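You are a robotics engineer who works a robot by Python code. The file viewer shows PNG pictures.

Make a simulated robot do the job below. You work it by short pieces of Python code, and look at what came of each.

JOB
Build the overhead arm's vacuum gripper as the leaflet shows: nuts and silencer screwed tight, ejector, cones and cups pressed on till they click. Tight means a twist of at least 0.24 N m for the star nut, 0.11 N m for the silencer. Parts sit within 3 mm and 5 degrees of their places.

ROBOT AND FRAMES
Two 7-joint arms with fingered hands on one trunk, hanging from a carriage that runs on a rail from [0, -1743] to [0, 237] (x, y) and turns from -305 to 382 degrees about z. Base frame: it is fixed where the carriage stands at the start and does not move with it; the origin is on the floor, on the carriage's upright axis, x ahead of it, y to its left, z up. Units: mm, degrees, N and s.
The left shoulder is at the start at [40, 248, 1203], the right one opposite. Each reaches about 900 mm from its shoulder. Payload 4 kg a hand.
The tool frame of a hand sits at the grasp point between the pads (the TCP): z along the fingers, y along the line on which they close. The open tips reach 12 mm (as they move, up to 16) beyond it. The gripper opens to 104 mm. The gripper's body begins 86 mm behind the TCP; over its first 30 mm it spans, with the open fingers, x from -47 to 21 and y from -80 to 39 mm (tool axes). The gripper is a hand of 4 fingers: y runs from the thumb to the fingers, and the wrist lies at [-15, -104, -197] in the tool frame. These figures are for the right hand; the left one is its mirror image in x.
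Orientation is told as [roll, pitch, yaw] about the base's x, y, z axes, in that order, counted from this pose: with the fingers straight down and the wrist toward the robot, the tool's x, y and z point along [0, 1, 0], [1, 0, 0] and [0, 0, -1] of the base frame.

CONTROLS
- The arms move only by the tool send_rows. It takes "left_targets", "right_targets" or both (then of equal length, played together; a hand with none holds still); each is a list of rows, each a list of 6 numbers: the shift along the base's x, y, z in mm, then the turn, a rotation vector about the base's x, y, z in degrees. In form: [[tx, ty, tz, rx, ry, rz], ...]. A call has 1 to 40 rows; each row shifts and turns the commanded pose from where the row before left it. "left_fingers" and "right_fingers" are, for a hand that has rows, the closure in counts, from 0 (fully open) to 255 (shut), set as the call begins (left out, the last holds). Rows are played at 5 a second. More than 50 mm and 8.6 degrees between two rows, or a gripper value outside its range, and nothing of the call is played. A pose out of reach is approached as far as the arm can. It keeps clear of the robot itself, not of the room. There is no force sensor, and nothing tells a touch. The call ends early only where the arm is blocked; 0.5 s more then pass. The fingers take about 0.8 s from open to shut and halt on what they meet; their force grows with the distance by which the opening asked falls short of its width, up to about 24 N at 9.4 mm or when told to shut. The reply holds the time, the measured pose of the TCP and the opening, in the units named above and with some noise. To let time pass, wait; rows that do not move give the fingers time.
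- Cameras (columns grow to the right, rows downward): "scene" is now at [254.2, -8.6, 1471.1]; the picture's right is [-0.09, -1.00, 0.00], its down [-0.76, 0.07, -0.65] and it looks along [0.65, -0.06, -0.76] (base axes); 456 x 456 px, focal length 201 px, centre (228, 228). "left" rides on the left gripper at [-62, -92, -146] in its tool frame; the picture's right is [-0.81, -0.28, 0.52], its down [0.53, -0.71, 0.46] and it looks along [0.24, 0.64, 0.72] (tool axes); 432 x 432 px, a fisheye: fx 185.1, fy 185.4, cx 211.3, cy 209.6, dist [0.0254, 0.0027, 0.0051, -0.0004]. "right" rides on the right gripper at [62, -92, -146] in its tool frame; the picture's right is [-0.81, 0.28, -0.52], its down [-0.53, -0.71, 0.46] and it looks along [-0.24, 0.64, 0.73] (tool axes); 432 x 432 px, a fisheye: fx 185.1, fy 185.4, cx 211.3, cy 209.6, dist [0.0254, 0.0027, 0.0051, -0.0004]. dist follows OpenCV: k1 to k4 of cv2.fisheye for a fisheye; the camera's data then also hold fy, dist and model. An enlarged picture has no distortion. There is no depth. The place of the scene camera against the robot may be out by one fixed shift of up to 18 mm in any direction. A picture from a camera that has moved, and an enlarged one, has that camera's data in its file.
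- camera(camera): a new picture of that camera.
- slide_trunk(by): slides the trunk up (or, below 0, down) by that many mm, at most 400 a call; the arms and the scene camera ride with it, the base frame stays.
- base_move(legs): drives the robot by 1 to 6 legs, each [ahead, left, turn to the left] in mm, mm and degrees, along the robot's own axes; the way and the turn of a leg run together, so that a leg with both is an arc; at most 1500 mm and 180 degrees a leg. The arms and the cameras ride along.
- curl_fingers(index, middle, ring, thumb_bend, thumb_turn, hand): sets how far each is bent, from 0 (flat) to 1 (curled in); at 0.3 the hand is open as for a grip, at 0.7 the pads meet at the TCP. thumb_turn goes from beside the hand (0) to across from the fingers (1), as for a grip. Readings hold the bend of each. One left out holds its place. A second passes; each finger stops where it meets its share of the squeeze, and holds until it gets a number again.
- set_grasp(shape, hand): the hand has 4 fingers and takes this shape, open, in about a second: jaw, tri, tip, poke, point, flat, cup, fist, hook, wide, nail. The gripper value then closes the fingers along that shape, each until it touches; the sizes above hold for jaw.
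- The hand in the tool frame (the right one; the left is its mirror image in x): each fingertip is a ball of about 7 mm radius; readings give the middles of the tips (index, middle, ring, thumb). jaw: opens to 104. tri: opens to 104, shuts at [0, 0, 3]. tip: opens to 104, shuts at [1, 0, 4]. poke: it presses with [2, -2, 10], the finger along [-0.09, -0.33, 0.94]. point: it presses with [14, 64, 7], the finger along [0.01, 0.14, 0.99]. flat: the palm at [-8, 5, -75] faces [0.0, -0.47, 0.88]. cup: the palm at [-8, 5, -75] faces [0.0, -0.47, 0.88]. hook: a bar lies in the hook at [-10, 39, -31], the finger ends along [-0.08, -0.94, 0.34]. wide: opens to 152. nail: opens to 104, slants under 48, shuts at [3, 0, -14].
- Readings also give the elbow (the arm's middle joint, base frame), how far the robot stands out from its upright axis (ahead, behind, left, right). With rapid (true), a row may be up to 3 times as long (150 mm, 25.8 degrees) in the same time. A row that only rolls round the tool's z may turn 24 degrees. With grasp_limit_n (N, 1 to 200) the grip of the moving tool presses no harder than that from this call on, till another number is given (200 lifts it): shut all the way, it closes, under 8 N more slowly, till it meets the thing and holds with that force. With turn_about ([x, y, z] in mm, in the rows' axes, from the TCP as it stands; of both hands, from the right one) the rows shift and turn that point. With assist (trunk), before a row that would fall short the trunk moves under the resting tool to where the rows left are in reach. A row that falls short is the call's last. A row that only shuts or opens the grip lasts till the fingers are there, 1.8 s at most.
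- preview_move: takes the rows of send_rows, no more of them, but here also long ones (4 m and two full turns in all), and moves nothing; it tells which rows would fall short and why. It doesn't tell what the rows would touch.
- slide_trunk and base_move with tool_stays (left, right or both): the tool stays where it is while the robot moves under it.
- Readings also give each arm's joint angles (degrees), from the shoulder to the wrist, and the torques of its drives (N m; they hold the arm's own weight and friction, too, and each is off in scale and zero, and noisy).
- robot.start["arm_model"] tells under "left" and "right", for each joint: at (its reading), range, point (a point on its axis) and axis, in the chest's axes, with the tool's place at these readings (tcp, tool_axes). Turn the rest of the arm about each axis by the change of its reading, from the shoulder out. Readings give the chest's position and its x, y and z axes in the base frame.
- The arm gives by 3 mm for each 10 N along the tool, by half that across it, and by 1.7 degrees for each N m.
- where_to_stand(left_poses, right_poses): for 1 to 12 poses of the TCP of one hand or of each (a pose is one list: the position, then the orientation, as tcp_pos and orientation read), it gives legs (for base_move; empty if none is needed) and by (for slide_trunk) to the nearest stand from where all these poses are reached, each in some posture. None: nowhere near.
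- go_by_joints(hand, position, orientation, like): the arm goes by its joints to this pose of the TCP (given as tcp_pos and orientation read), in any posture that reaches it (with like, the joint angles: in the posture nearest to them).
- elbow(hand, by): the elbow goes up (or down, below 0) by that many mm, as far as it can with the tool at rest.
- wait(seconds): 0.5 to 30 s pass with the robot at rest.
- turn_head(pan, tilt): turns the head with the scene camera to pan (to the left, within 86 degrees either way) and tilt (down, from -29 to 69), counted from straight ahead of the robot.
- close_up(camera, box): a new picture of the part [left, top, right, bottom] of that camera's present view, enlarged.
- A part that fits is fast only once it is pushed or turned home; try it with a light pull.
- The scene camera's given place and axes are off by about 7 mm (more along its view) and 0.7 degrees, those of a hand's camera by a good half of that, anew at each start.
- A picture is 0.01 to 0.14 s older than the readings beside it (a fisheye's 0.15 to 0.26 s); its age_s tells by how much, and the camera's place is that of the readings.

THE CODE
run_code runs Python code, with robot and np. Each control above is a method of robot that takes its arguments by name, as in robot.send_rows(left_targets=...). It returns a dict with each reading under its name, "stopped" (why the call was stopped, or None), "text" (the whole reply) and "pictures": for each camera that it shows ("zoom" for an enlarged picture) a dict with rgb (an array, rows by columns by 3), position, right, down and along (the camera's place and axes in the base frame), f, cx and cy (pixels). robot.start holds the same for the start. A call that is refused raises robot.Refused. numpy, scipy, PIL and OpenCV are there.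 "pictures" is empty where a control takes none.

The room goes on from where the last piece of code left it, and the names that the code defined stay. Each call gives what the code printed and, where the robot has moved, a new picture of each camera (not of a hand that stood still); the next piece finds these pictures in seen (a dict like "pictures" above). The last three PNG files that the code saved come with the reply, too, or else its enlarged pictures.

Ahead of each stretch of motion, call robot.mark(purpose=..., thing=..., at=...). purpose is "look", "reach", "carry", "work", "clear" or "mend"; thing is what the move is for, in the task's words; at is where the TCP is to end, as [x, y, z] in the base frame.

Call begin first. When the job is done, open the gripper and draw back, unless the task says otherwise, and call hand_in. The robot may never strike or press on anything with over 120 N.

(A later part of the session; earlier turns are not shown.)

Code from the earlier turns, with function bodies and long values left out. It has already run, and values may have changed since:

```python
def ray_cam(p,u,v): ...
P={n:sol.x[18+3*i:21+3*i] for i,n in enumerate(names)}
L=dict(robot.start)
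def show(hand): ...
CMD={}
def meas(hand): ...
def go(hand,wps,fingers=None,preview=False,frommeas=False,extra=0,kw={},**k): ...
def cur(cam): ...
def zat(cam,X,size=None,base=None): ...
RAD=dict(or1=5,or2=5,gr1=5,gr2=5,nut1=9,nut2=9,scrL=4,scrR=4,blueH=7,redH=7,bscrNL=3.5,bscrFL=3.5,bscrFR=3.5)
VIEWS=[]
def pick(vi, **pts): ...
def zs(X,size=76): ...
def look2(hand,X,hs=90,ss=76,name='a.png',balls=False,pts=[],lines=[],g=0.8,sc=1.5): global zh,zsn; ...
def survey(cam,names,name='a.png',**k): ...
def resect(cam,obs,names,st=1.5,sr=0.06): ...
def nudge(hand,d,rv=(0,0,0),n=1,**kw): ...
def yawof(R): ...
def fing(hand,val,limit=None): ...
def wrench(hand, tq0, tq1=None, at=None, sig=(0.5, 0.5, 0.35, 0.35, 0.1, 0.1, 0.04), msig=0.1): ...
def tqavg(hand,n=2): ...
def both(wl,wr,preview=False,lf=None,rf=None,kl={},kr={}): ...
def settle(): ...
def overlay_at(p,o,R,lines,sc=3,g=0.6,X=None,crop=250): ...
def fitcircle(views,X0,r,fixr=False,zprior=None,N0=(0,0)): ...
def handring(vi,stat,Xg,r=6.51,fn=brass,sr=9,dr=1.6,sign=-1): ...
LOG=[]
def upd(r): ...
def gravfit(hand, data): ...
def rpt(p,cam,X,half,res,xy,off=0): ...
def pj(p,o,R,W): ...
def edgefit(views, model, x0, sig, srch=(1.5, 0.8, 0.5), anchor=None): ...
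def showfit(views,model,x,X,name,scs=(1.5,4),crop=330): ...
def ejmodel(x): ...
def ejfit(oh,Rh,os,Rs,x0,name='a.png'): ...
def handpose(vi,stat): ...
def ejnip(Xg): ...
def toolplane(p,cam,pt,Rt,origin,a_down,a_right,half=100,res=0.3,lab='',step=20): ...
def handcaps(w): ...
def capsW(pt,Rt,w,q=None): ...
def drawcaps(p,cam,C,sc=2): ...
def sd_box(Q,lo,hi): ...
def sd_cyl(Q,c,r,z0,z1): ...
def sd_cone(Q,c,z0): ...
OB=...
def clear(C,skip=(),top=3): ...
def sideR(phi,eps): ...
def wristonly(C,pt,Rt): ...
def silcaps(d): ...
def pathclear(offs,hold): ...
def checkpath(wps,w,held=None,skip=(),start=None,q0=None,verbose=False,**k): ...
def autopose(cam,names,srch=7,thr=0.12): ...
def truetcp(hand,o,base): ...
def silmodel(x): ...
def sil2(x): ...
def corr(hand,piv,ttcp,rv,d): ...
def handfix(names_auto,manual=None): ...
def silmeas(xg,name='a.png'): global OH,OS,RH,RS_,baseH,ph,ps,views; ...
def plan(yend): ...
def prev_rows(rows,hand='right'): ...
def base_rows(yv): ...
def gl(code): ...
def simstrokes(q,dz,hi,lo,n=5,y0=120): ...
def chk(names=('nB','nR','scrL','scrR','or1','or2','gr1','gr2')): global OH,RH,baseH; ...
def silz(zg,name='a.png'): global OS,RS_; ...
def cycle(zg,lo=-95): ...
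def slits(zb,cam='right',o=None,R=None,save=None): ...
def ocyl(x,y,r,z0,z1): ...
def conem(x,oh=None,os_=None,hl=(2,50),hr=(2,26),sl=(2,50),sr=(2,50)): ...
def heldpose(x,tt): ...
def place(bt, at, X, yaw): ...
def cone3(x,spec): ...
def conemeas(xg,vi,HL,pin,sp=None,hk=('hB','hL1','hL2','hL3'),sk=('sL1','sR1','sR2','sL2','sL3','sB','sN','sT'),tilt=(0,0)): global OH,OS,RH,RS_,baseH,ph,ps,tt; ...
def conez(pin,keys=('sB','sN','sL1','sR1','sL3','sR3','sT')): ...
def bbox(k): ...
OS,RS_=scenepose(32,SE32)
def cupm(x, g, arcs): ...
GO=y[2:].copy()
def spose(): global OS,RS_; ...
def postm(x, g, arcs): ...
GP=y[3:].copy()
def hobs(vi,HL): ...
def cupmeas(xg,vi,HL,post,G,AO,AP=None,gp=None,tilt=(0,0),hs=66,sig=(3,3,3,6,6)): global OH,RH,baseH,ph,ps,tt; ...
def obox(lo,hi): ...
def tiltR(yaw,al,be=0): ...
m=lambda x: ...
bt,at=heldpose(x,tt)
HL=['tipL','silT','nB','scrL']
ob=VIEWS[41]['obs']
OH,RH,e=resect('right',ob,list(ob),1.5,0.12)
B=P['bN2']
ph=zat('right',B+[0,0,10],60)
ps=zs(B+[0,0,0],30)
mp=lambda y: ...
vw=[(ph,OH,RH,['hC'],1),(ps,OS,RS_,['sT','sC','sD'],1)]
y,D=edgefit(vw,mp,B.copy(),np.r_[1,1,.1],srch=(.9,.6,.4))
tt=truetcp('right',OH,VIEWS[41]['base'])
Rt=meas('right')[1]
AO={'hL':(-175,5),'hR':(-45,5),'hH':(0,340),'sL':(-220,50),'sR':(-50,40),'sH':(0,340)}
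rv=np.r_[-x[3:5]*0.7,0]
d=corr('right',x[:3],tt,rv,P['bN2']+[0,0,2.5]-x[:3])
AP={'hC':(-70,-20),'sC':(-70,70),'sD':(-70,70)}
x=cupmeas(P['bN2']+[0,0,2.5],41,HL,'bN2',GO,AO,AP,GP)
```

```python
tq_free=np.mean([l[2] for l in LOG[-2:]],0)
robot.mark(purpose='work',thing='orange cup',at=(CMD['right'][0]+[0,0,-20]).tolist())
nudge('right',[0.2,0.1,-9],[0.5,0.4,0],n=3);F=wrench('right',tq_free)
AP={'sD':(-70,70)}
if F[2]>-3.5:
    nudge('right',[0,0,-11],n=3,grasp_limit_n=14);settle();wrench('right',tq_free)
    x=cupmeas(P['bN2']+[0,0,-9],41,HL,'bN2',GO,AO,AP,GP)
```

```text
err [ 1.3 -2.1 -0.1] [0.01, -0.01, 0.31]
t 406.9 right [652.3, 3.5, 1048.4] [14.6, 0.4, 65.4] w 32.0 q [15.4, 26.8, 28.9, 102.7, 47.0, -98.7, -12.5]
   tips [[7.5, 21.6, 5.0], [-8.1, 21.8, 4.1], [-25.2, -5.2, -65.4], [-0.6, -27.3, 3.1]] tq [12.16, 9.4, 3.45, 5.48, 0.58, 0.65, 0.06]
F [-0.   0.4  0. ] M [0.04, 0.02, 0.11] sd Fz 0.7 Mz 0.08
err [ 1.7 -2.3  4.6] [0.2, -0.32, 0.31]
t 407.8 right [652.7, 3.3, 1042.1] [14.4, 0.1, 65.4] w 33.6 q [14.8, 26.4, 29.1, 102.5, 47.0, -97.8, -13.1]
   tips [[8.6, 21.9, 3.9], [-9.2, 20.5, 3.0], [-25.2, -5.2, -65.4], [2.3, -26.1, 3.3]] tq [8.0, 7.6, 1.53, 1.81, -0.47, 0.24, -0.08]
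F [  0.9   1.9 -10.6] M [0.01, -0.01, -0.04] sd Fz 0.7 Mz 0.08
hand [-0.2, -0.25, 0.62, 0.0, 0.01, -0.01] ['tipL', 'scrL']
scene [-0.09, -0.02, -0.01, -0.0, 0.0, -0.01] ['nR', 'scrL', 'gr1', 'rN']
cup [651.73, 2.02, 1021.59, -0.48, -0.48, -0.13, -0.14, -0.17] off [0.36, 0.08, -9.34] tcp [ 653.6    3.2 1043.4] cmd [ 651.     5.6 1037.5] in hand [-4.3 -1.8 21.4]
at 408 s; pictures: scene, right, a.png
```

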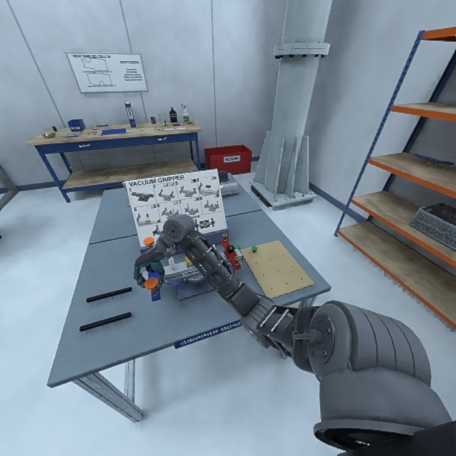

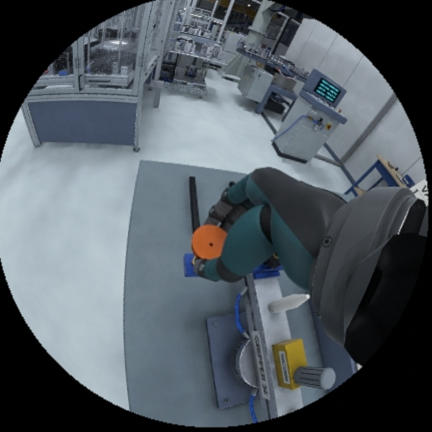

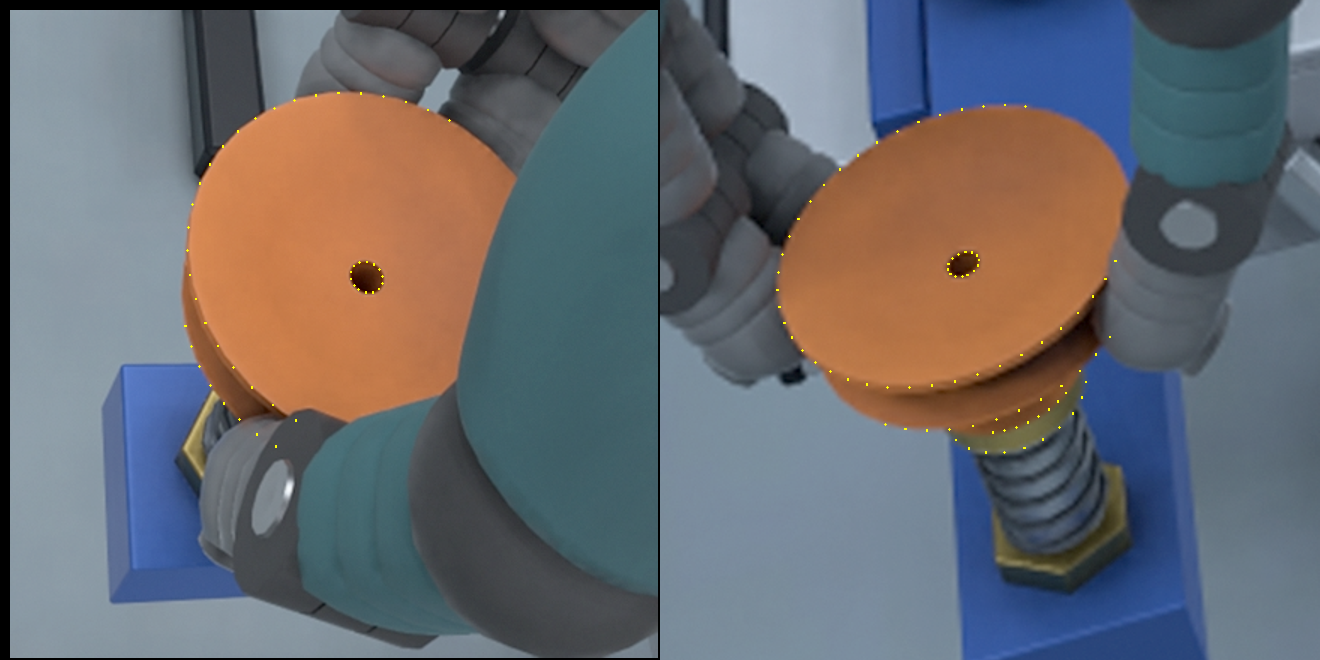

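```python
nudge('right',[0,0,-1.5],n=1);wrench('right',tq_free)
nudge('right',[0,0,11.5],n=3);settle();wrench('right',tq_free)
x=cupmeas(P['bN2']+[0,0,-8],41,HL,'bN2',GO,AO,AP,GP)
```

```text
err [ 1.6 -2.3  5.9] [0.29, -0.36, 0.31]
t 408.5 right [652.6, 3.3, 1041.9] [14.4, 0.0, 65.4] w 33.6 q [14.7, 26.4, 29.2, 102.6, 47.0, -97.8, -13.1]
   tips [[8.6, 21.9, 3.9], [-9.2, 20.5, 3.0], [-25.2, -5.2, -65.4], [0.9, -25.9, 2.8]] tq [6.79, 7.08, 1.86, 2.57, -0.48, 0.01, -0.15]
F [  0.7   0.9 -10.8] M [0.05, -0.04, 0.07] sd Fz 0.7 Mz 0.08
err [ 0.5 -2.2 -2.4] [-0.08, 0.03, 0.11]
t 409.3 right [651.5, 3.4, 1045.1] [14.6, 0.5, 65.2] w 32.5 q [15.1, 26.8, 28.9, 102.5, 46.9, -98.3, -12.6]
   tips [[7.9, 21.1, 3.9], [-8.8, 22.3, 4.3], [-25.2, -5.2, -65.4], [-0.5, -25.6, 3.2]] tq [15.35, 11.15, 4.44, 7.63, 1.12, 0.63, 0.27]
F [-0.4 -1.5  8.9] M [0.05, 0.05, 0.22] sd Fz 0.7 Mz 0.08
hand [-0.93, -0.74, -0.01, -0.05, 0.04, -0.0] ['tipL', 'scrL']
scene [-0.07, -0.01, -0.01, -0.0, 0.01, -0.01] ['nR', 'scrL', 'gr1', 'rN', 'rF']
cup [650.84, 1.98, 1022.42, -0.23, 0.19, -0.02, 0.01, 0.1] off [-0.54, 0.04, -8.5] tcp [ 651.6    3.6 1046. ] cmd [ 651.     5.6 1047.5] in hand [-5.9 -1.7 22.9]
at 410 s; pictures: scene, a.png
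```

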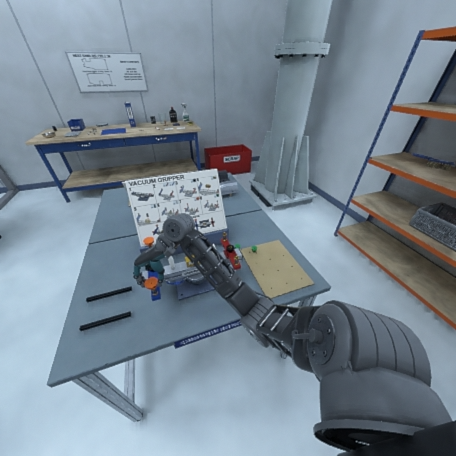

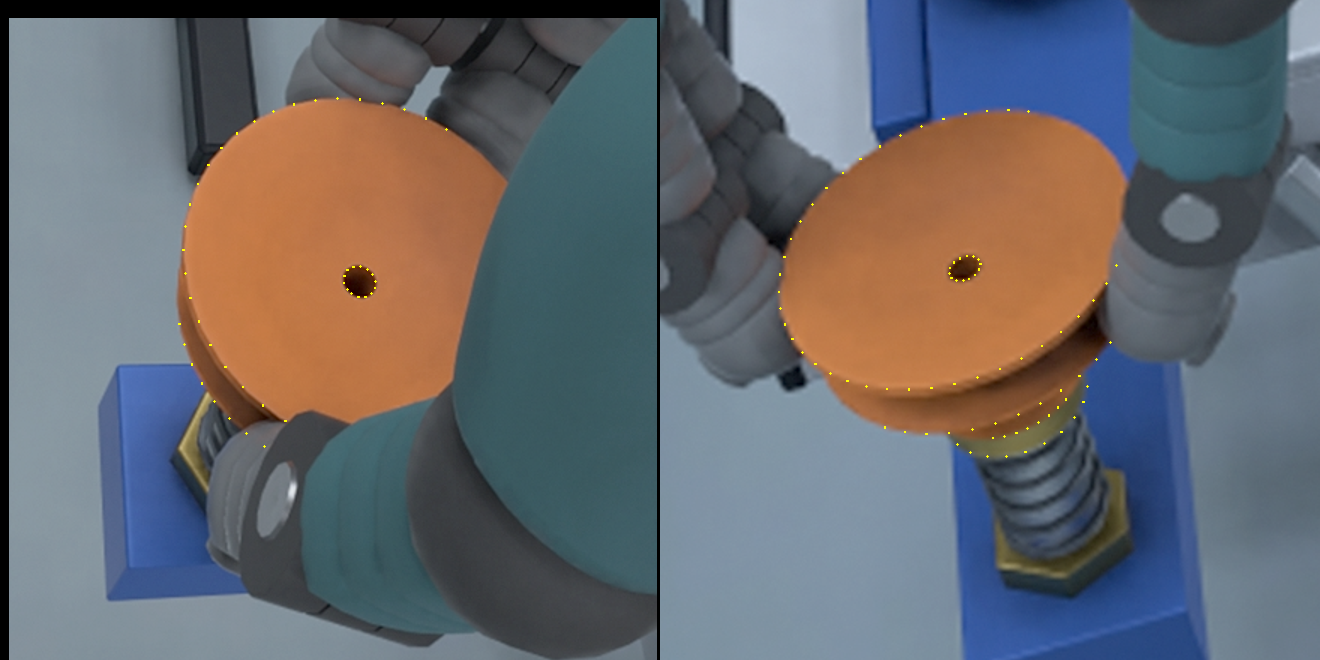

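```python
robot.mark(purpose='clear',thing='orange cup',at=[660,-10,1100])
fing('right',100)
OB['cupN']=ocyl(651.4,1.9,21,1021,1048);SE32=['nB','nR','scrL','scrR','gr1','rN','rF']
G1=P['gr1'];pc,Rc=CMD['right'];print(G1)
wps=[(pc+[0,0,60],Rc),([870,-380,1110],[0,0,16]),([G1[0]-1.5,G1[1]+2.5,990],[0,0,14]),([G1[0]-1,G1[1]+2.5,874],[0,0,14])]
kw=dict(blend=[28,70,45])
q,end=checkpath(wps,38,**kw);r=go('right',wps,preview=True,**kw)
print(clear(capsW(*end,35,q),top=6))
```

```text
fingers 100 err [ 2.2 -2.8  0.7] w 63.0 tq [12.15, 9.88, 3.27, 5.53, 0.39, 0.58, 0.07] tips [[9.4, 37.9, 3.9], [-8.9, 38.5, 4.4], [-0.8, -40.0, 3.4]]
[ 889.3 -395.   871.7]
21 rows; least clearances [(2.5, 20, 'board', 'thumbtip'), (9.0, 0, 'cupN', 'thumbtip'), (14.8, 19, 'board', 'thumbtip'), (17.4, 18, 'stand', 'index')] q end [  3.  38.  64.  59.  27. -61. -25.] margin 54 elbow [ 442.2 -376.4 1068.4]
21 rows: every row is in reach
right fingertips at the last pose, as now bent (base frame): [[925.0, -377.0, 869.0], [930.0, -394.0, 869.0], [889.0, -421.0, 929.0], [851.0, -405.0, 870.0]]
[(2.5, 'board', 'thumbtip'), (11.0, 'table', 'thumbtip'), (12.7, 'gr1', 'middletip'), (17.0, 'stand', 'index'), (20.7, 'nutR', 'cam'), (25.9, 'pegs', 'thumbtip')]
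at 411 s; pictures: scene, right
```

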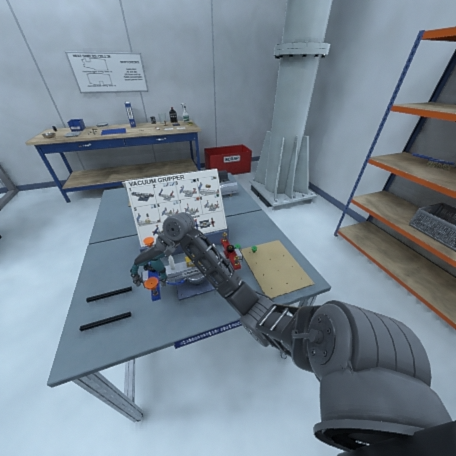

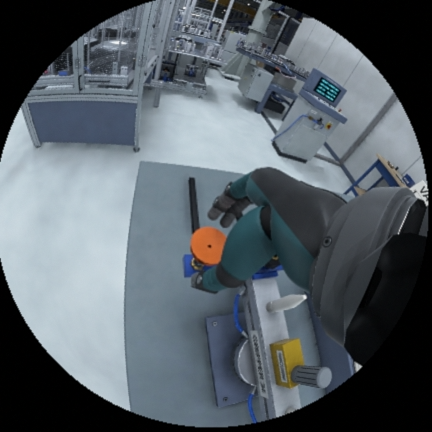

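```python
wps[-1]=([G1[0]-1,G1[1]+2.5,876],[0,0,13])
robot.mark(purpose='reach',thing='green cup',at=[G1[0],G1[1],874])
go('right',wps,**kw);settle()
print(L['right_elbow'])
v=survey('right',['gr1','gr2','bscrFL','bscrFR','rF','nR','scrR'],'b.png',cols=8,srch=5)
look2('right',G1,hs=100,ss=44)
```

```text
rows 21 err [-0.2 -1.5  0.3] [0.0, 0.0, 0.4]
["right joints allow a turn about the tool's z of: [100.0, -40.0]"]
t 415.7 right [888.1, -394.0, 876.3] [0.0, 0.0, 13.4] w 63.0 q [-0.2, 39.7, 61.3, 59.2, 30.9, -60.0, -21.5]
   tips [[9.4, 37.9, 3.9], [-8.9, 38.5, 4.4], [-24.4, -7.0, -55.6], [-0.8, -40.0, 3.4]] tq [4.77, 18.1, 3.36, 7.42, 0.2, 0.68, 0.1]
[441.7, -391.6, 1073.2]
view 42 right ['gr1', 'gr2', 'bscrFL', 'bscrFR', 'rF']
at 416 s; pictures: scene, right, b.png, a.png
```

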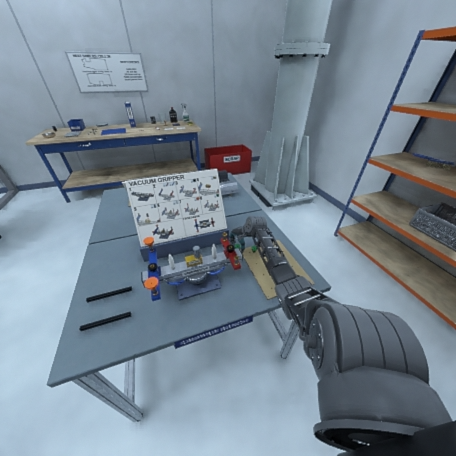

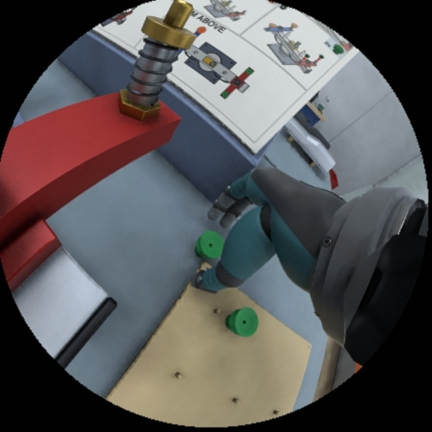

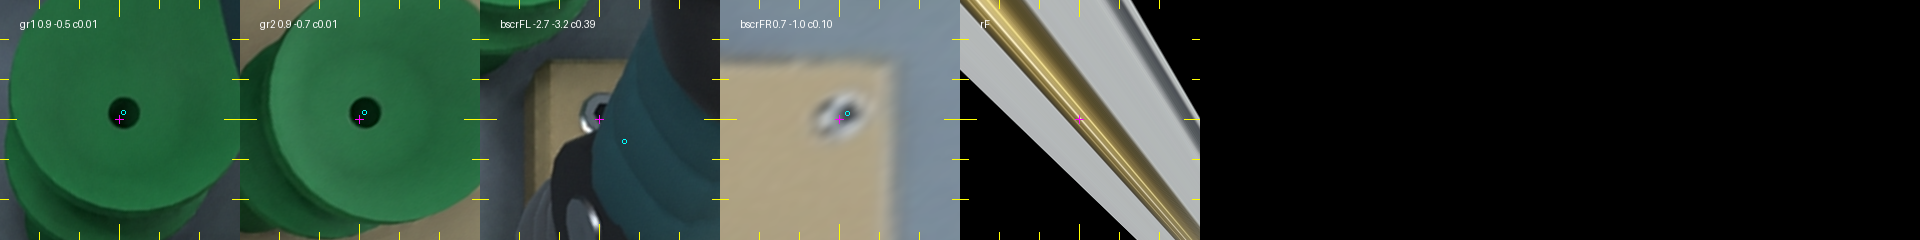

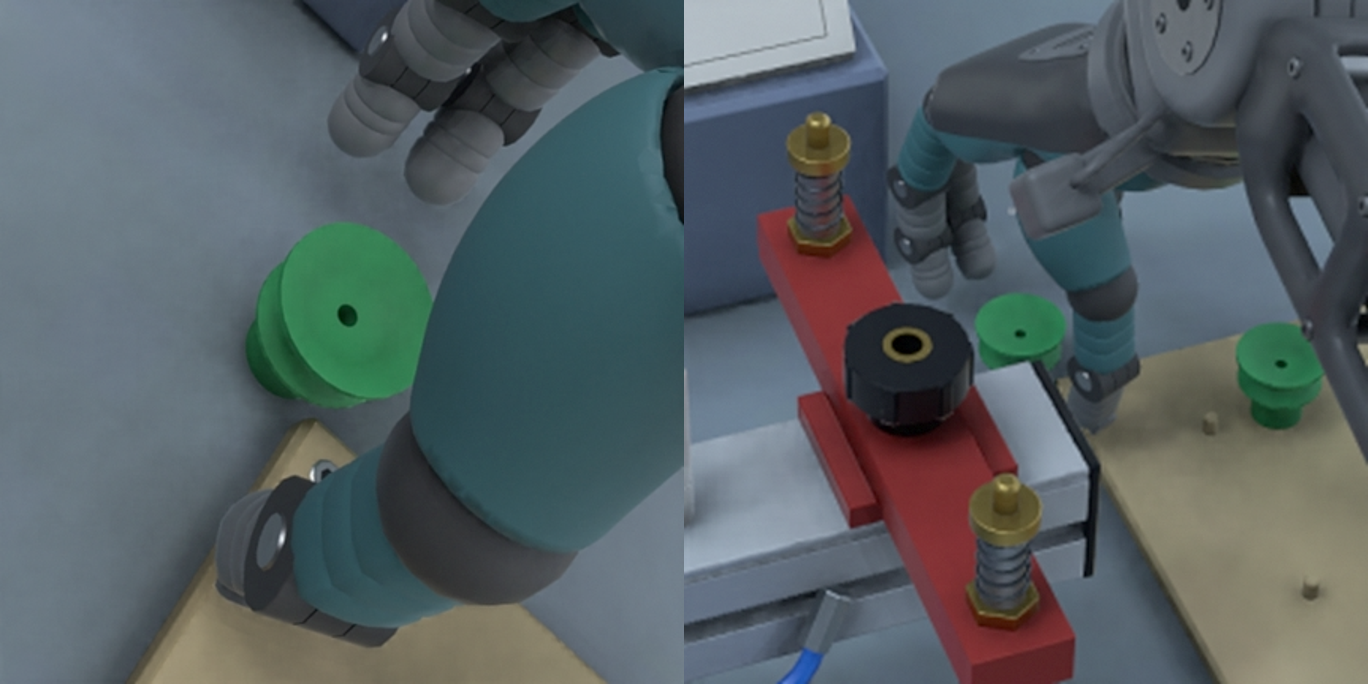

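```python
pick(42,bscrFL=None);ob=VIEWS[42]['obs'];baseH=VIEWS[42]['base']
OH,RH,e=resect('right',ob,list(ob),1.5,0.1);print(np.round(e,2));spose()
tt=truetcp('right',OH,baseH);Rt=meas('right')[1];print('true tcp',tt,'cmd',CMD['right'][0],'groove centre in tool',Rt.T@(np.r_[G1[:2],869.8]-tt))
G2=P['gr2'];ph=zat('right',G2+[0,0,-5],50);ps=zs(G2+[0,0,-5],30)
arcs={'hL':(0,353),'hR':(-70,70),'hH':(0,340),'sL':(-200,60),'sR':(-70,60),'sH':(0,340),'sS':(-60,60)}
m=lambda y:cupm(np.r_[y[:2],857.6,0,0],y[2:],arcs)
views=[(ph,OH,RH,['hL','hR','hH'],1),(ps,OS,RS_,['sL','sR','sH','sS'],1)]
y,D=edgefit(views,m,np.r_[G2[:2],15,25.5,13.6,15,1.9,22,8],np.r_[1,1,1,1,2,2,.3,1,1],srch=(1.2,.8,.5,.3));print(np.round(y,2).tolist())
showfit(views,m,y,G2+[0,0,-5],'a.png',scs=(2,2.4),crop=300);GG=y[2:].copy()
```

```text
[-0.8  0.3 -0.3  0.  -0.   0. ]
scene [-0.06, -0.06, -0.03, -0.0, 0.01, -0.0] ['nB', 'nR', 'scrL', 'scrR', 'gr1', 'rN']
true tcp [ 889.1 -394.7  876.7] cmd [ 888.3 -392.5  876. ] groove centre in tool [-0.3  0.1  6.9]
[840.55, -466.58, 15.0, 26.21, 13.87, 15.12, 1.88, 21.84, 8.17]
at 416 s; pictures: a.png
```

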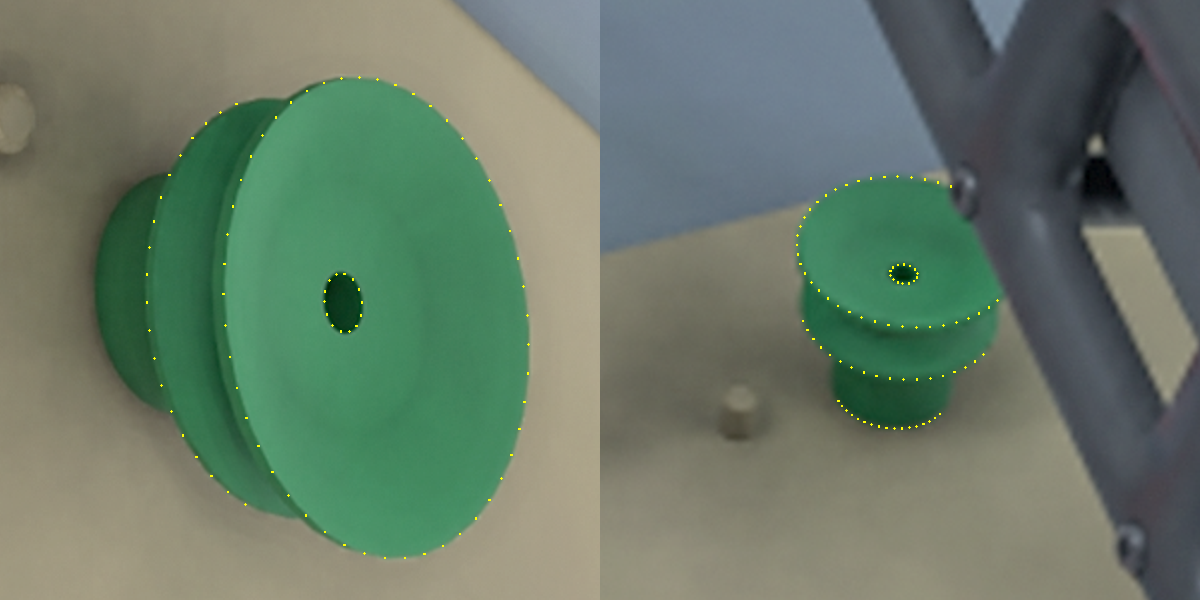

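```python
nudge('right',[1.5,0.1,-3.0])
fing('right',255,limit=9)
ob=hobs(42,['gr2','bscrFR']);OH,RH,e=resect('right',ob,list(ob),1.5,0.1);baseH=cur('right');tt=truetcp('right',OH,baseH);print(list(ob))
A1={'hL':(-175,10),'hR':(-65,5),'hH':(0,340),'hS':(-50,0)}
ph=zat('right',G1,50);m=lambda x:cupm(x,GG,A1);views=[(ph,OH,RH,list(A1),1)]
x,D=edgefit(views,m,np.r_[G1[:2],849.5,0,0],np.r_[3,3,1,8,8],srch=(2,1.3,.8,.5,.3));print(np.round(x,2).tolist())
showfit(views,m,x,G1,'a.png',scs=(1.8,),crop=340)
bt,at=heldpose(x,tt);print(tt,bt,np.round(at,3).tolist())
```

```text
err [ 0.9 -3.4 -1. ] [0.0, 0.0, 0.4]
t 416.7 right [890.7, -395.8, 872.0] [0.0, 0.0, 13.4] w 63.0 q [0.1, 40.0, 61.2, 57.9, 31.1, -59.3, -21.9]
   tips [[9.4, 37.9, 3.9], [-8.9, 38.5, 4.4], [-24.4, -7.0, -55.6], [-0.8, -40.0, 3.4]] tq [5.25, 18.5, 3.22, 7.2, 0.31, 0.64, 0.1]
fingers 255 err [ 0.8 -3.5 -0.7] w 21.0 tq [4.68, 18.2, 3.28, 6.68, 0.29, 0.63, 0.08] tips [[9.1, 14.9, 4.5], [-8.9, 15.0, 2.8], [-0.1, -22.2, 3.0]]
['gr2', 'bscrFR']
[887.91, -394.88, 849.51, 2.34, -0.79]
[ 891.1 -395.   873.7] [ 0.9 -3.1 24.2] [-0.037, -0.023, -0.999]
at 419 s; pictures: scene, right, a.png
```

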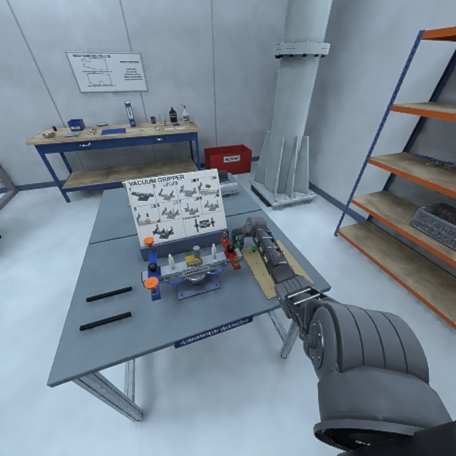

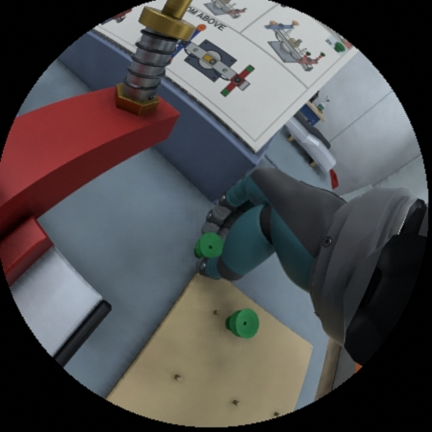

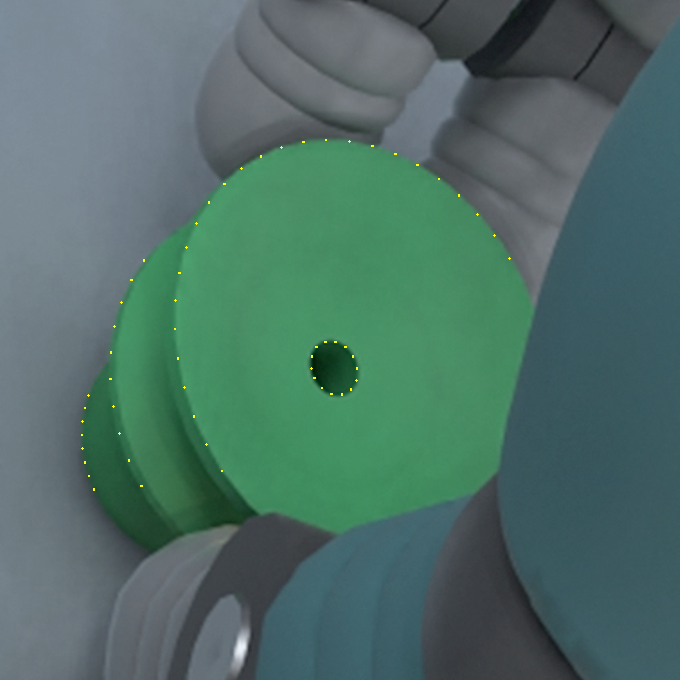

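```python
OB.pop('gr1',None);SE32=['nB','nR','scrL','scrR','rN','rF'];pc,Rc=CMD['right']
held=[(bt+at*8,bt+at*10,8.2),(bt+at*20,bt+at*21,15)]
pT,RT=place(bt,at,P['rF']+[0,0,17],52);pT=pT+[-1.2,2.8,-0.5]
wps=[(pc+[0,0,70],Rc),([880,-380,1085],[0,0,32]),(pT+[0,0,26],RT),(pT,RT)]
kw=dict(blend=[40,50,18])
q,end=checkpath(wps,19,held=held,**kw);r=go('right',wps,preview=True,**kw)
if 'every row' in r['text']:
    robot.mark(purpose='carry',thing='green cup',at=pT.tolist())
    go('right',wps,**kw);settle()
    P['tipR']=np.array([760.1,-237.8,1045.0])
    v=survey('right',['rF','rN','nR','tipR','silT','scrR','gr2','bscrFL'],'b.png',cols=8,srch=5)
    look2('right',P['rF']+[0,0,20],hs=80,ss=36)
```

```text
11 rows; least clearances [(6.0, 0, 'board', 'held'), (16.1, 10, 'rF', 'held'), (21.7, 1, 'stand', 'index'), (27.8, 9, 'rF', 'held')] q end [ -2.  49.  60.  82.  52. -93. -38.] margin 22 elbow [ 467.7 -413.  1109.1]
11 rows: every row is in reach
right fingertips at the last pose, as now bent (base frame): [[838.0, -287.0, 1066.0], [852.0, -298.0, 1068.0], [851.0, -323.0, 1129.0], [823.0, -322.0, 1068.0]]
rows 11 err [ 1.9 -3.3 -1.4] [-0.01, 0.13, 0.42]
["right joints allow a turn about the tool's z of: [190.0, -70.0]"]
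t 421.5 right [837.0, -305.0, 1070.1] [-2.0, 1.4, 52.4] w 19.1 q [-1.9, 48.9, 59.8, 80.6, 51.5, -92.9, -38.6]
   tips [[9.1, 14.2, 3.6], [-8.9, 15.0, 2.8], [-24.8, -5.1, -66.0], [-0.1, -22.2, 3.0]] tq [6.09, 18.73, 4.91, 5.18, 0.44, 0.52, 0.16]
view 43 right ['rF', 'rN', 'nR', 'tipR', 'silT', 'scrR', 'gr2', 'bscrFL']
at 422 s; pictures: scene, right, b.png, a.png
```

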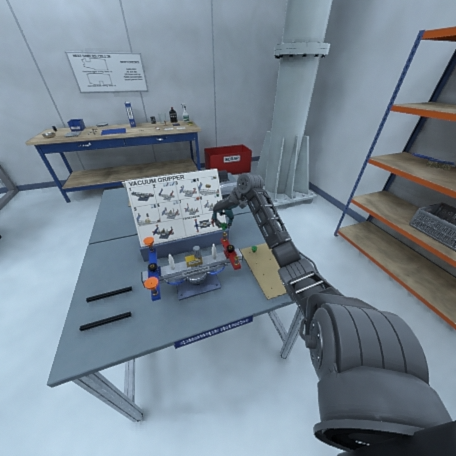

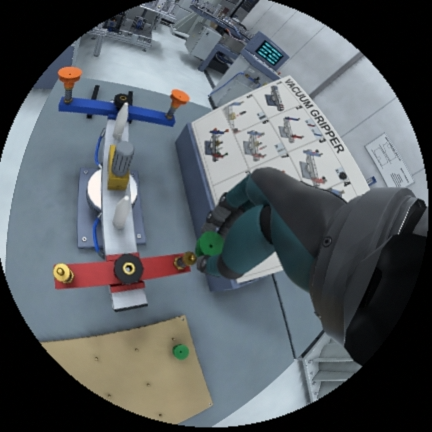

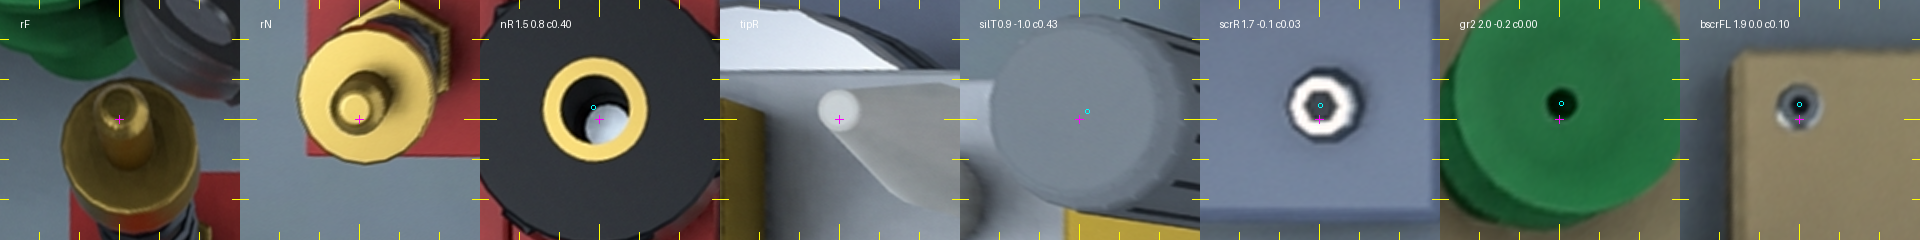

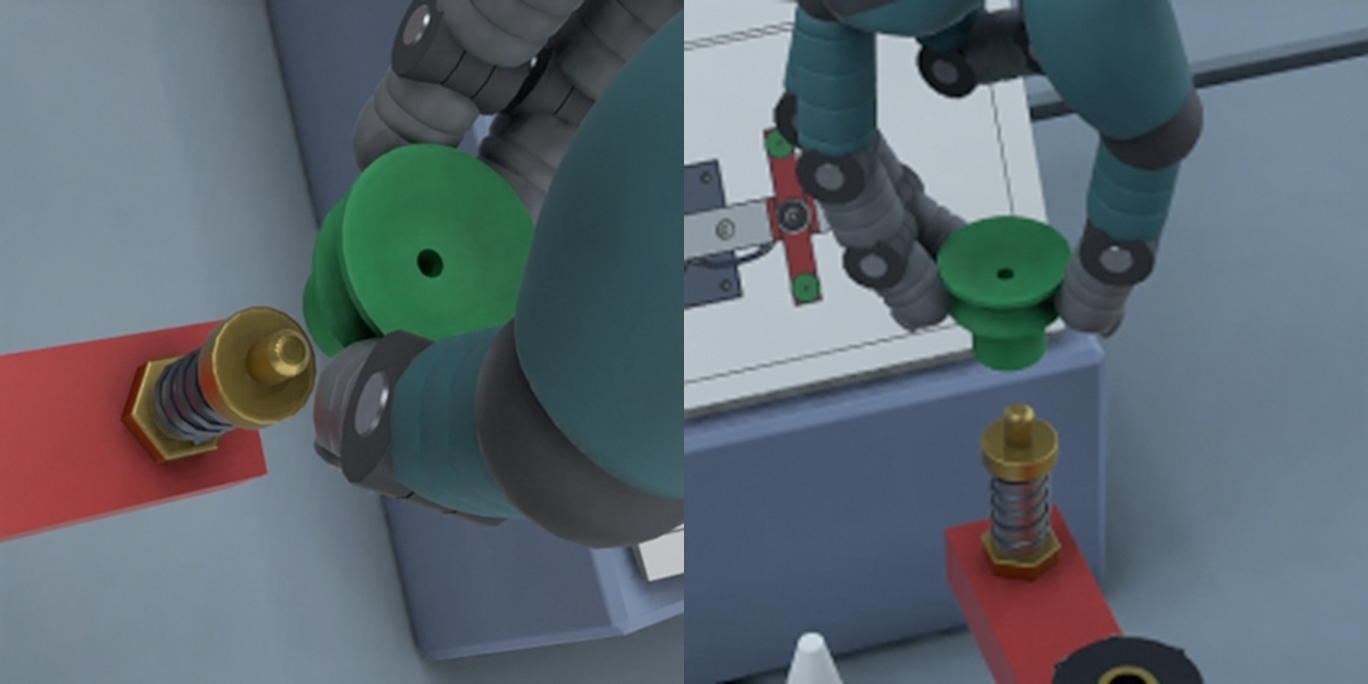

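```python
pick(43,rF=(118,105),rN=(355,108),nR=(595,109),tipR=(839,110),silT=None);HL=['rN','nR','tipR','scrR','gr2','bscrFL']
ob=VIEWS[43]['obs'];OH,RH,e=resect('right',ob,list(ob),1.5,0.12);print(np.round(e,2),{n:round(float(np.linalg.norm(np.cross(P[n]-OH,RH@ray_cam(*ob[n][:3])))),1) for n in ob})
spose();B=P['rF'];ph=zat('right',B,50);ps=zs(B,30)
AP={'hT':(0,345),'hC':(0,345),'sT':(120,240),'sC':(-130,130),'sD':(-70,70)}
mp=lambda y:postm(y[:3],y[3:],AP);vw=[(ph,OH,RH,['hT','hC'],1),(ps,OS,RS_,['sT','sC','sD'],1)]
y,D=edgefit(vw,mp,np.r_[B,2.1,GP[1:]],np.r_[1,1,.5,.3,.2,.3,.3],srch=(.8,.6,.4));print('post',np.round(y,2).tolist(),B);showfit(vw,mp,y,B,'b.png',scs=(1.5,1.7),crop=220)
P['rF']=y[:3].copy();GR=y[3:].copy();tt=truetcp('right',OH,VIEWS[43]['base']);Rt=meas('right')[1]
AG={'hL':(-175,5),'hR':(-65,0),'hH':(0,340),'hS':(-55,0),'sL':(0,353),'sR':(-45,45),'sH':(0,340),'sS':(-70,70)}
AP={'hC':(-110,110),'sC':(-100,100),'sD':(-70,70)}
x=cupmeas(tt+Rt@bt,43,HL,'rF',GG,AG,AP,GR,hs=60)
```

```text
[-0.9 -0.8  0.1  0.1  0.1  0. ] {'nR': 0.2, 'scrR': 0.1, 'gr2': 0.2, 'bscrFL': 0.1, 'rF': 0.4, 'rN': 0.2, 'tipR': 0.2}
scene [-0.02, -0.05, -0.05, -0.01, 0.01, 0.0] ['nB', 'nR', 'scrL', 'scrR', 'rN', 'rF']
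post [834.39, -307.57, 1030.73, 2.21, 8.8, 9.37, 14.23] [ 834.1 -307.4 1030.8]
hand [-0.89, -1.18, 0.38, 0.18, 0.14, -0.01] ['rN', 'nR', 'tipR', 'scrR', 'gr2', 'bscrFL']
scene [-0.05, -0.04, -0.03, -0.01, 0.01, 0.0] ['nB', 'nR', 'scrL', 'scrR', 'rN', 'rF']
cup [836.24, -306.57, 1047.61, -3.31, -2.73, -0.05, 0.13, -0.35] off [1.85, 1.0, 16.88] tcp [ 837.  -303.6 1071.1] cmd [ 835.1 -301.7 1071.5] in hand [-0.4 -2.2 23.6]
at 422 s; pictures: b.png, a.png
```

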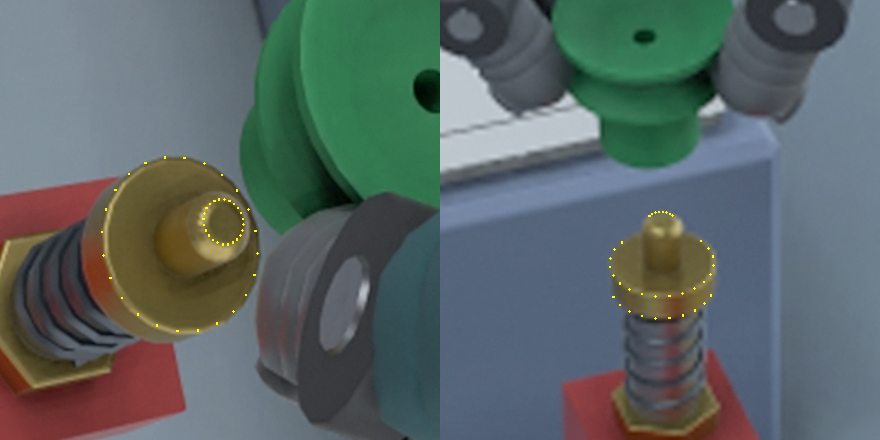

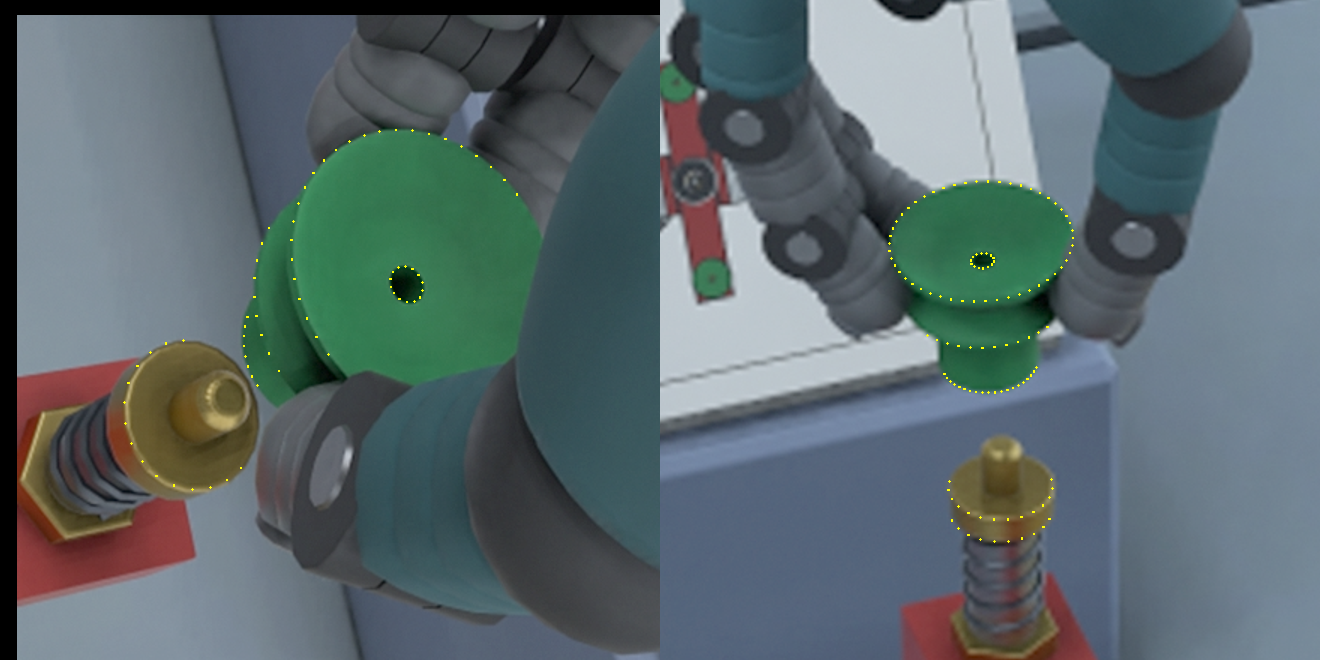

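```python
rv=np.r_[-x[3:5],0];d=corr('right',x[:3],tt,rv,P['rF']+[0,0,2.5]-x[:3]);print(d)
nudge('right',d,rv,n=3);settle()
AP={'hC':(-60,40),'sC':(-100,100),'sD':(-70,70)}
x=cupmeas(P['rF']+[0,0,2.5],43,HL,'rF',GG,AG,AP,GR,hs=56)
```

```text
[ -0.7  -2.4 -14.3]
err [ 1.1 -2.1 -0.9] [0.16, -0.24, 0.06]
t 423.1 right [835.5, -306.2, 1056.3] [2.0, 0.1, 52.1] w 18.7 q [-1.1, 48.2, 61.1, 77.2, 53.5, -93.1, -40.0]
   tips [[9.4, 15.6, 5.2], [-9.3, 15.7, 4.3], [-24.8, -5.1, -66.0], [1.0, -20.7, 2.9]] tq [6.24, 19.12, 4.29, 5.54, 0.51, 0.52, 0.1]
hand [-1.52, 0.88, 1.19, 0.09, 0.06, 0.02] ['rN', 'nR', 'tipR', 'scrR', 'gr2', 'bscrFL']
scene [-0.08, -0.04, -0.01, -0.0, 0.01, -0.0] ['nB', 'nR', 'scrL', 'scrR', 'rN']
cup [833.5, -308.48, 1033.65, -1.28, 2.01, -0.05, 0.04, -0.16] off [-0.89, -0.91, 2.92] tcp [ 836.1 -307.3 1057.4] cmd [ 834.4 -304.1 1057.2] in hand [ 0.5 -2.5 23.8]
at 424 s; pictures: scene, right, a.png
```

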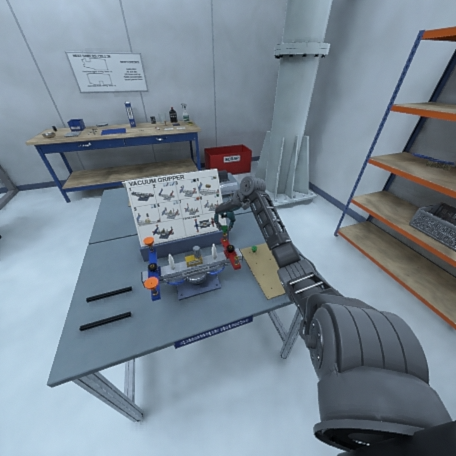

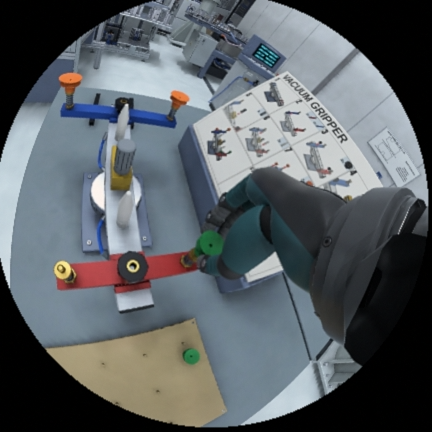

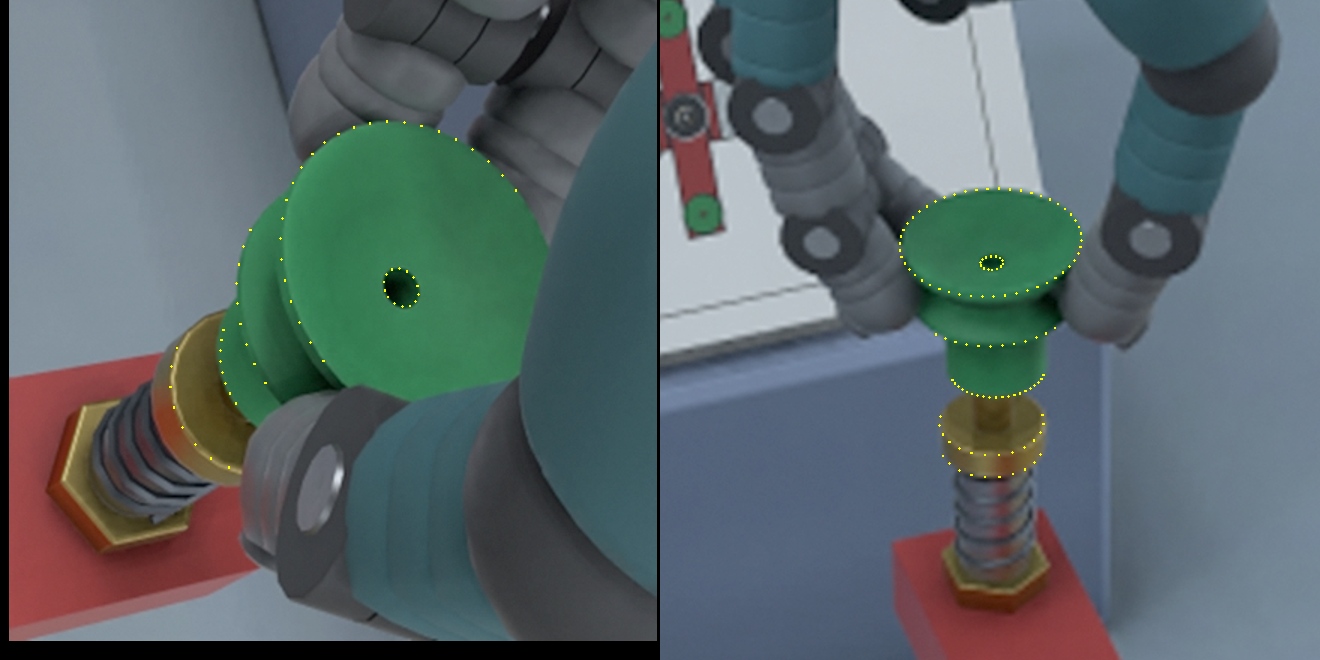

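```python
rv=np.r_[-x[3:5]*0.8,0];d=corr('right',x[:3],tt,rv,P['rF']+[0,0,1.5]-x[:3]);print(d)
nudge('right',d,rv,n=2);settle()
x=cupmeas(P['rF']+[0,0,1.5],43,HL,'rF',GG,AG,AP,GR,hs=56)
if np.linalg.norm(x[:2]-P['rF'][:2])<0.75:
    tq_free=np.mean([l[2] for l in LOG[-2:]],0)
    robot.mark(purpose='work',thing='green cup',at=(CMD['right'][0]+[0,0,-18]).tolist())
    nudge('right',np.r_[(P['rF']-x[:3])[:2]*0.5,-8],n=3);settle();F=wrench('right',tq_free)
    AP={'sD':(-70,70)}
    x=cupmeas(P['rF']+[0,0,-6],43,HL,'rF',GG,AG,AP,GR,hs=56)
```

```text
[ 0.2  0.5 -1.3]
err [ 2.4 -2.   0.1] [0.09, -0.01, 0.36]
t 424.3 right [837.0, -305.6, 1056.0] [1.5, -1.5, 52.4] w 18.8 q [-1.1, 47.2, 61.7, 78.0, 53.6, -92.1, -40.6]
   tips [[9.4, 15.6, 5.2], [-9.3, 15.7, 4.3], [-24.8, -5.1, -66.0], [1.0, -20.7, 2.9]] tq [5.1, 18.11, 4.65, 5.85, 0.46, 0.5, 0.17]
hand [-0.09, 0.18, 1.25, 0.03, -0.0, -0.06] ['rN', 'nR', 'tipR', 'scrR', 'gr2', 'bscrFL']
scene [-0.06, -0.04, -0.03, -0.0, 0.01, -0.0] ['nB', 'nR', 'scrL', 'scrR', 'rN']
cup [834.55, -306.77, 1031.92, -0.47, 0.85, -0.1, 0.08, -0.56] off [0.16, 0.8, 1.19] tcp [ 836.6 -305.1 1055.7] cmd [ 834.6 -303.6 1055.9] in hand [-0.  -3.2 23.7]
at 425 s; pictures: scene, a.png
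```

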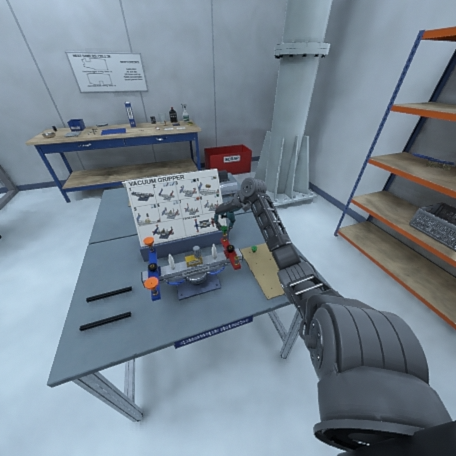

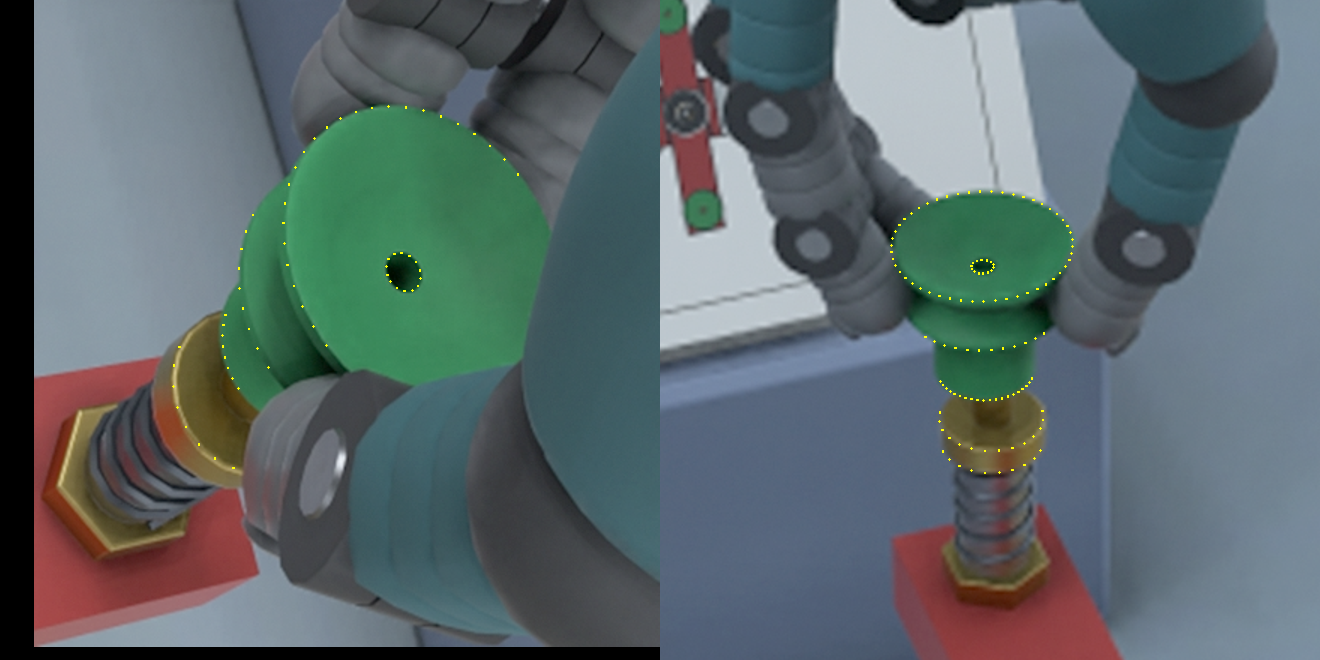

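```python
tq_free=np.mean([l[2] for l in LOG[-2:]],0)
robot.mark(purpose='work',thing='green cup',at=(CMD['right'][0]+[0,0,-17]).tolist())
r=upd(robot.send_rows(right_targets=[[0,-0.5,-1,0,0,0],[0,0,-3,0,0,0],[0,0,-3,0,0,0]]));CMD['right']=(CMD['right'][0]+[0,-0.5,-7],CMD['right'][1]);show('right')
F=wrench('right',tq_free);AP={'sD':(-70,70)};AG.pop('hS',None)
if F[2]>-3.5:
    nudge('right',[0,0,-10],n=3,grasp_limit_n=14);settle();wrench('right',tq_free)
    x=cupmeas(P['rF']+[0,0,-9],43,HL,'rF',GG,AG,AP,GR,hs=56)
else:
    settle();x=cupmeas(P['rF']+[0,0,-2],43,HL,'rF',GG,AG,AP,GR,hs=56)
```

```text
t 425.7 right [836.5, -306.2, 1047.6] [1.5, -1.5, 52.3] w 19.4 q [-1.3, 46.6, 61.8, 77.8, 53.5, -91.5, -41.2]
   tips [[9.4, 15.6, 5.2], [-10.1, 15.3, 4.0], [-24.8, -5.1, -66.0], [1.6, -20.5, 2.7]] tq [5.42, 18.31, 4.26, 5.72, 0.46, 0.6, 0.09]
F [ 0.8  0.3 -0.7] M [-0.01, -0.0, 0.02] sd Fz 0.7 Mz 0.07
err [ 1.5 -2.2  4.6] [0.17, -0.07, 0.26]
t 426.6 right [836.1, -306.3, 1043.5] [1.5, -1.6, 52.3] w 19.4 q [-1.5, 46.1, 61.8, 77.8, 53.4, -90.9, -41.6]
   tips [[9.7, 13.9, 3.5], [-8.6, 14.1, 2.6], [-24.8, -5.1, -66.0], [0.2, -20.8, 2.6]] tq [3.59, 13.38, 2.44, 3.12, -0.26, 0.74, -0.09]
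F [ 3.7  1.3 -9.3] M [-0.02, 0.01, 0.04] sd Fz 0.7 Mz 0.07
hand [-0.03, -0.3, 1.18, -0.01, 0.07, -0.1] ['rN', 'nR', 'scrR', 'gr2', 'bscrFL']
scene [-0.01, -0.02, -0.08, -0.01, 0.01, -0.0] ['nB', 'nR', 'scrL', 'scrR', 'rN']
cup [834.57, -308.01, 1021.38, -1.29, -0.14, -0.07, 0.04, -0.46] off [0.18, -0.43, -9.36] tcp [ 836.5 -305.9 1043.6] cmd [ 834.6 -304.1 1038.9] in hand [-0.4 -3.4 22.1]
at 427 s; pictures: scene, right, a.png
```

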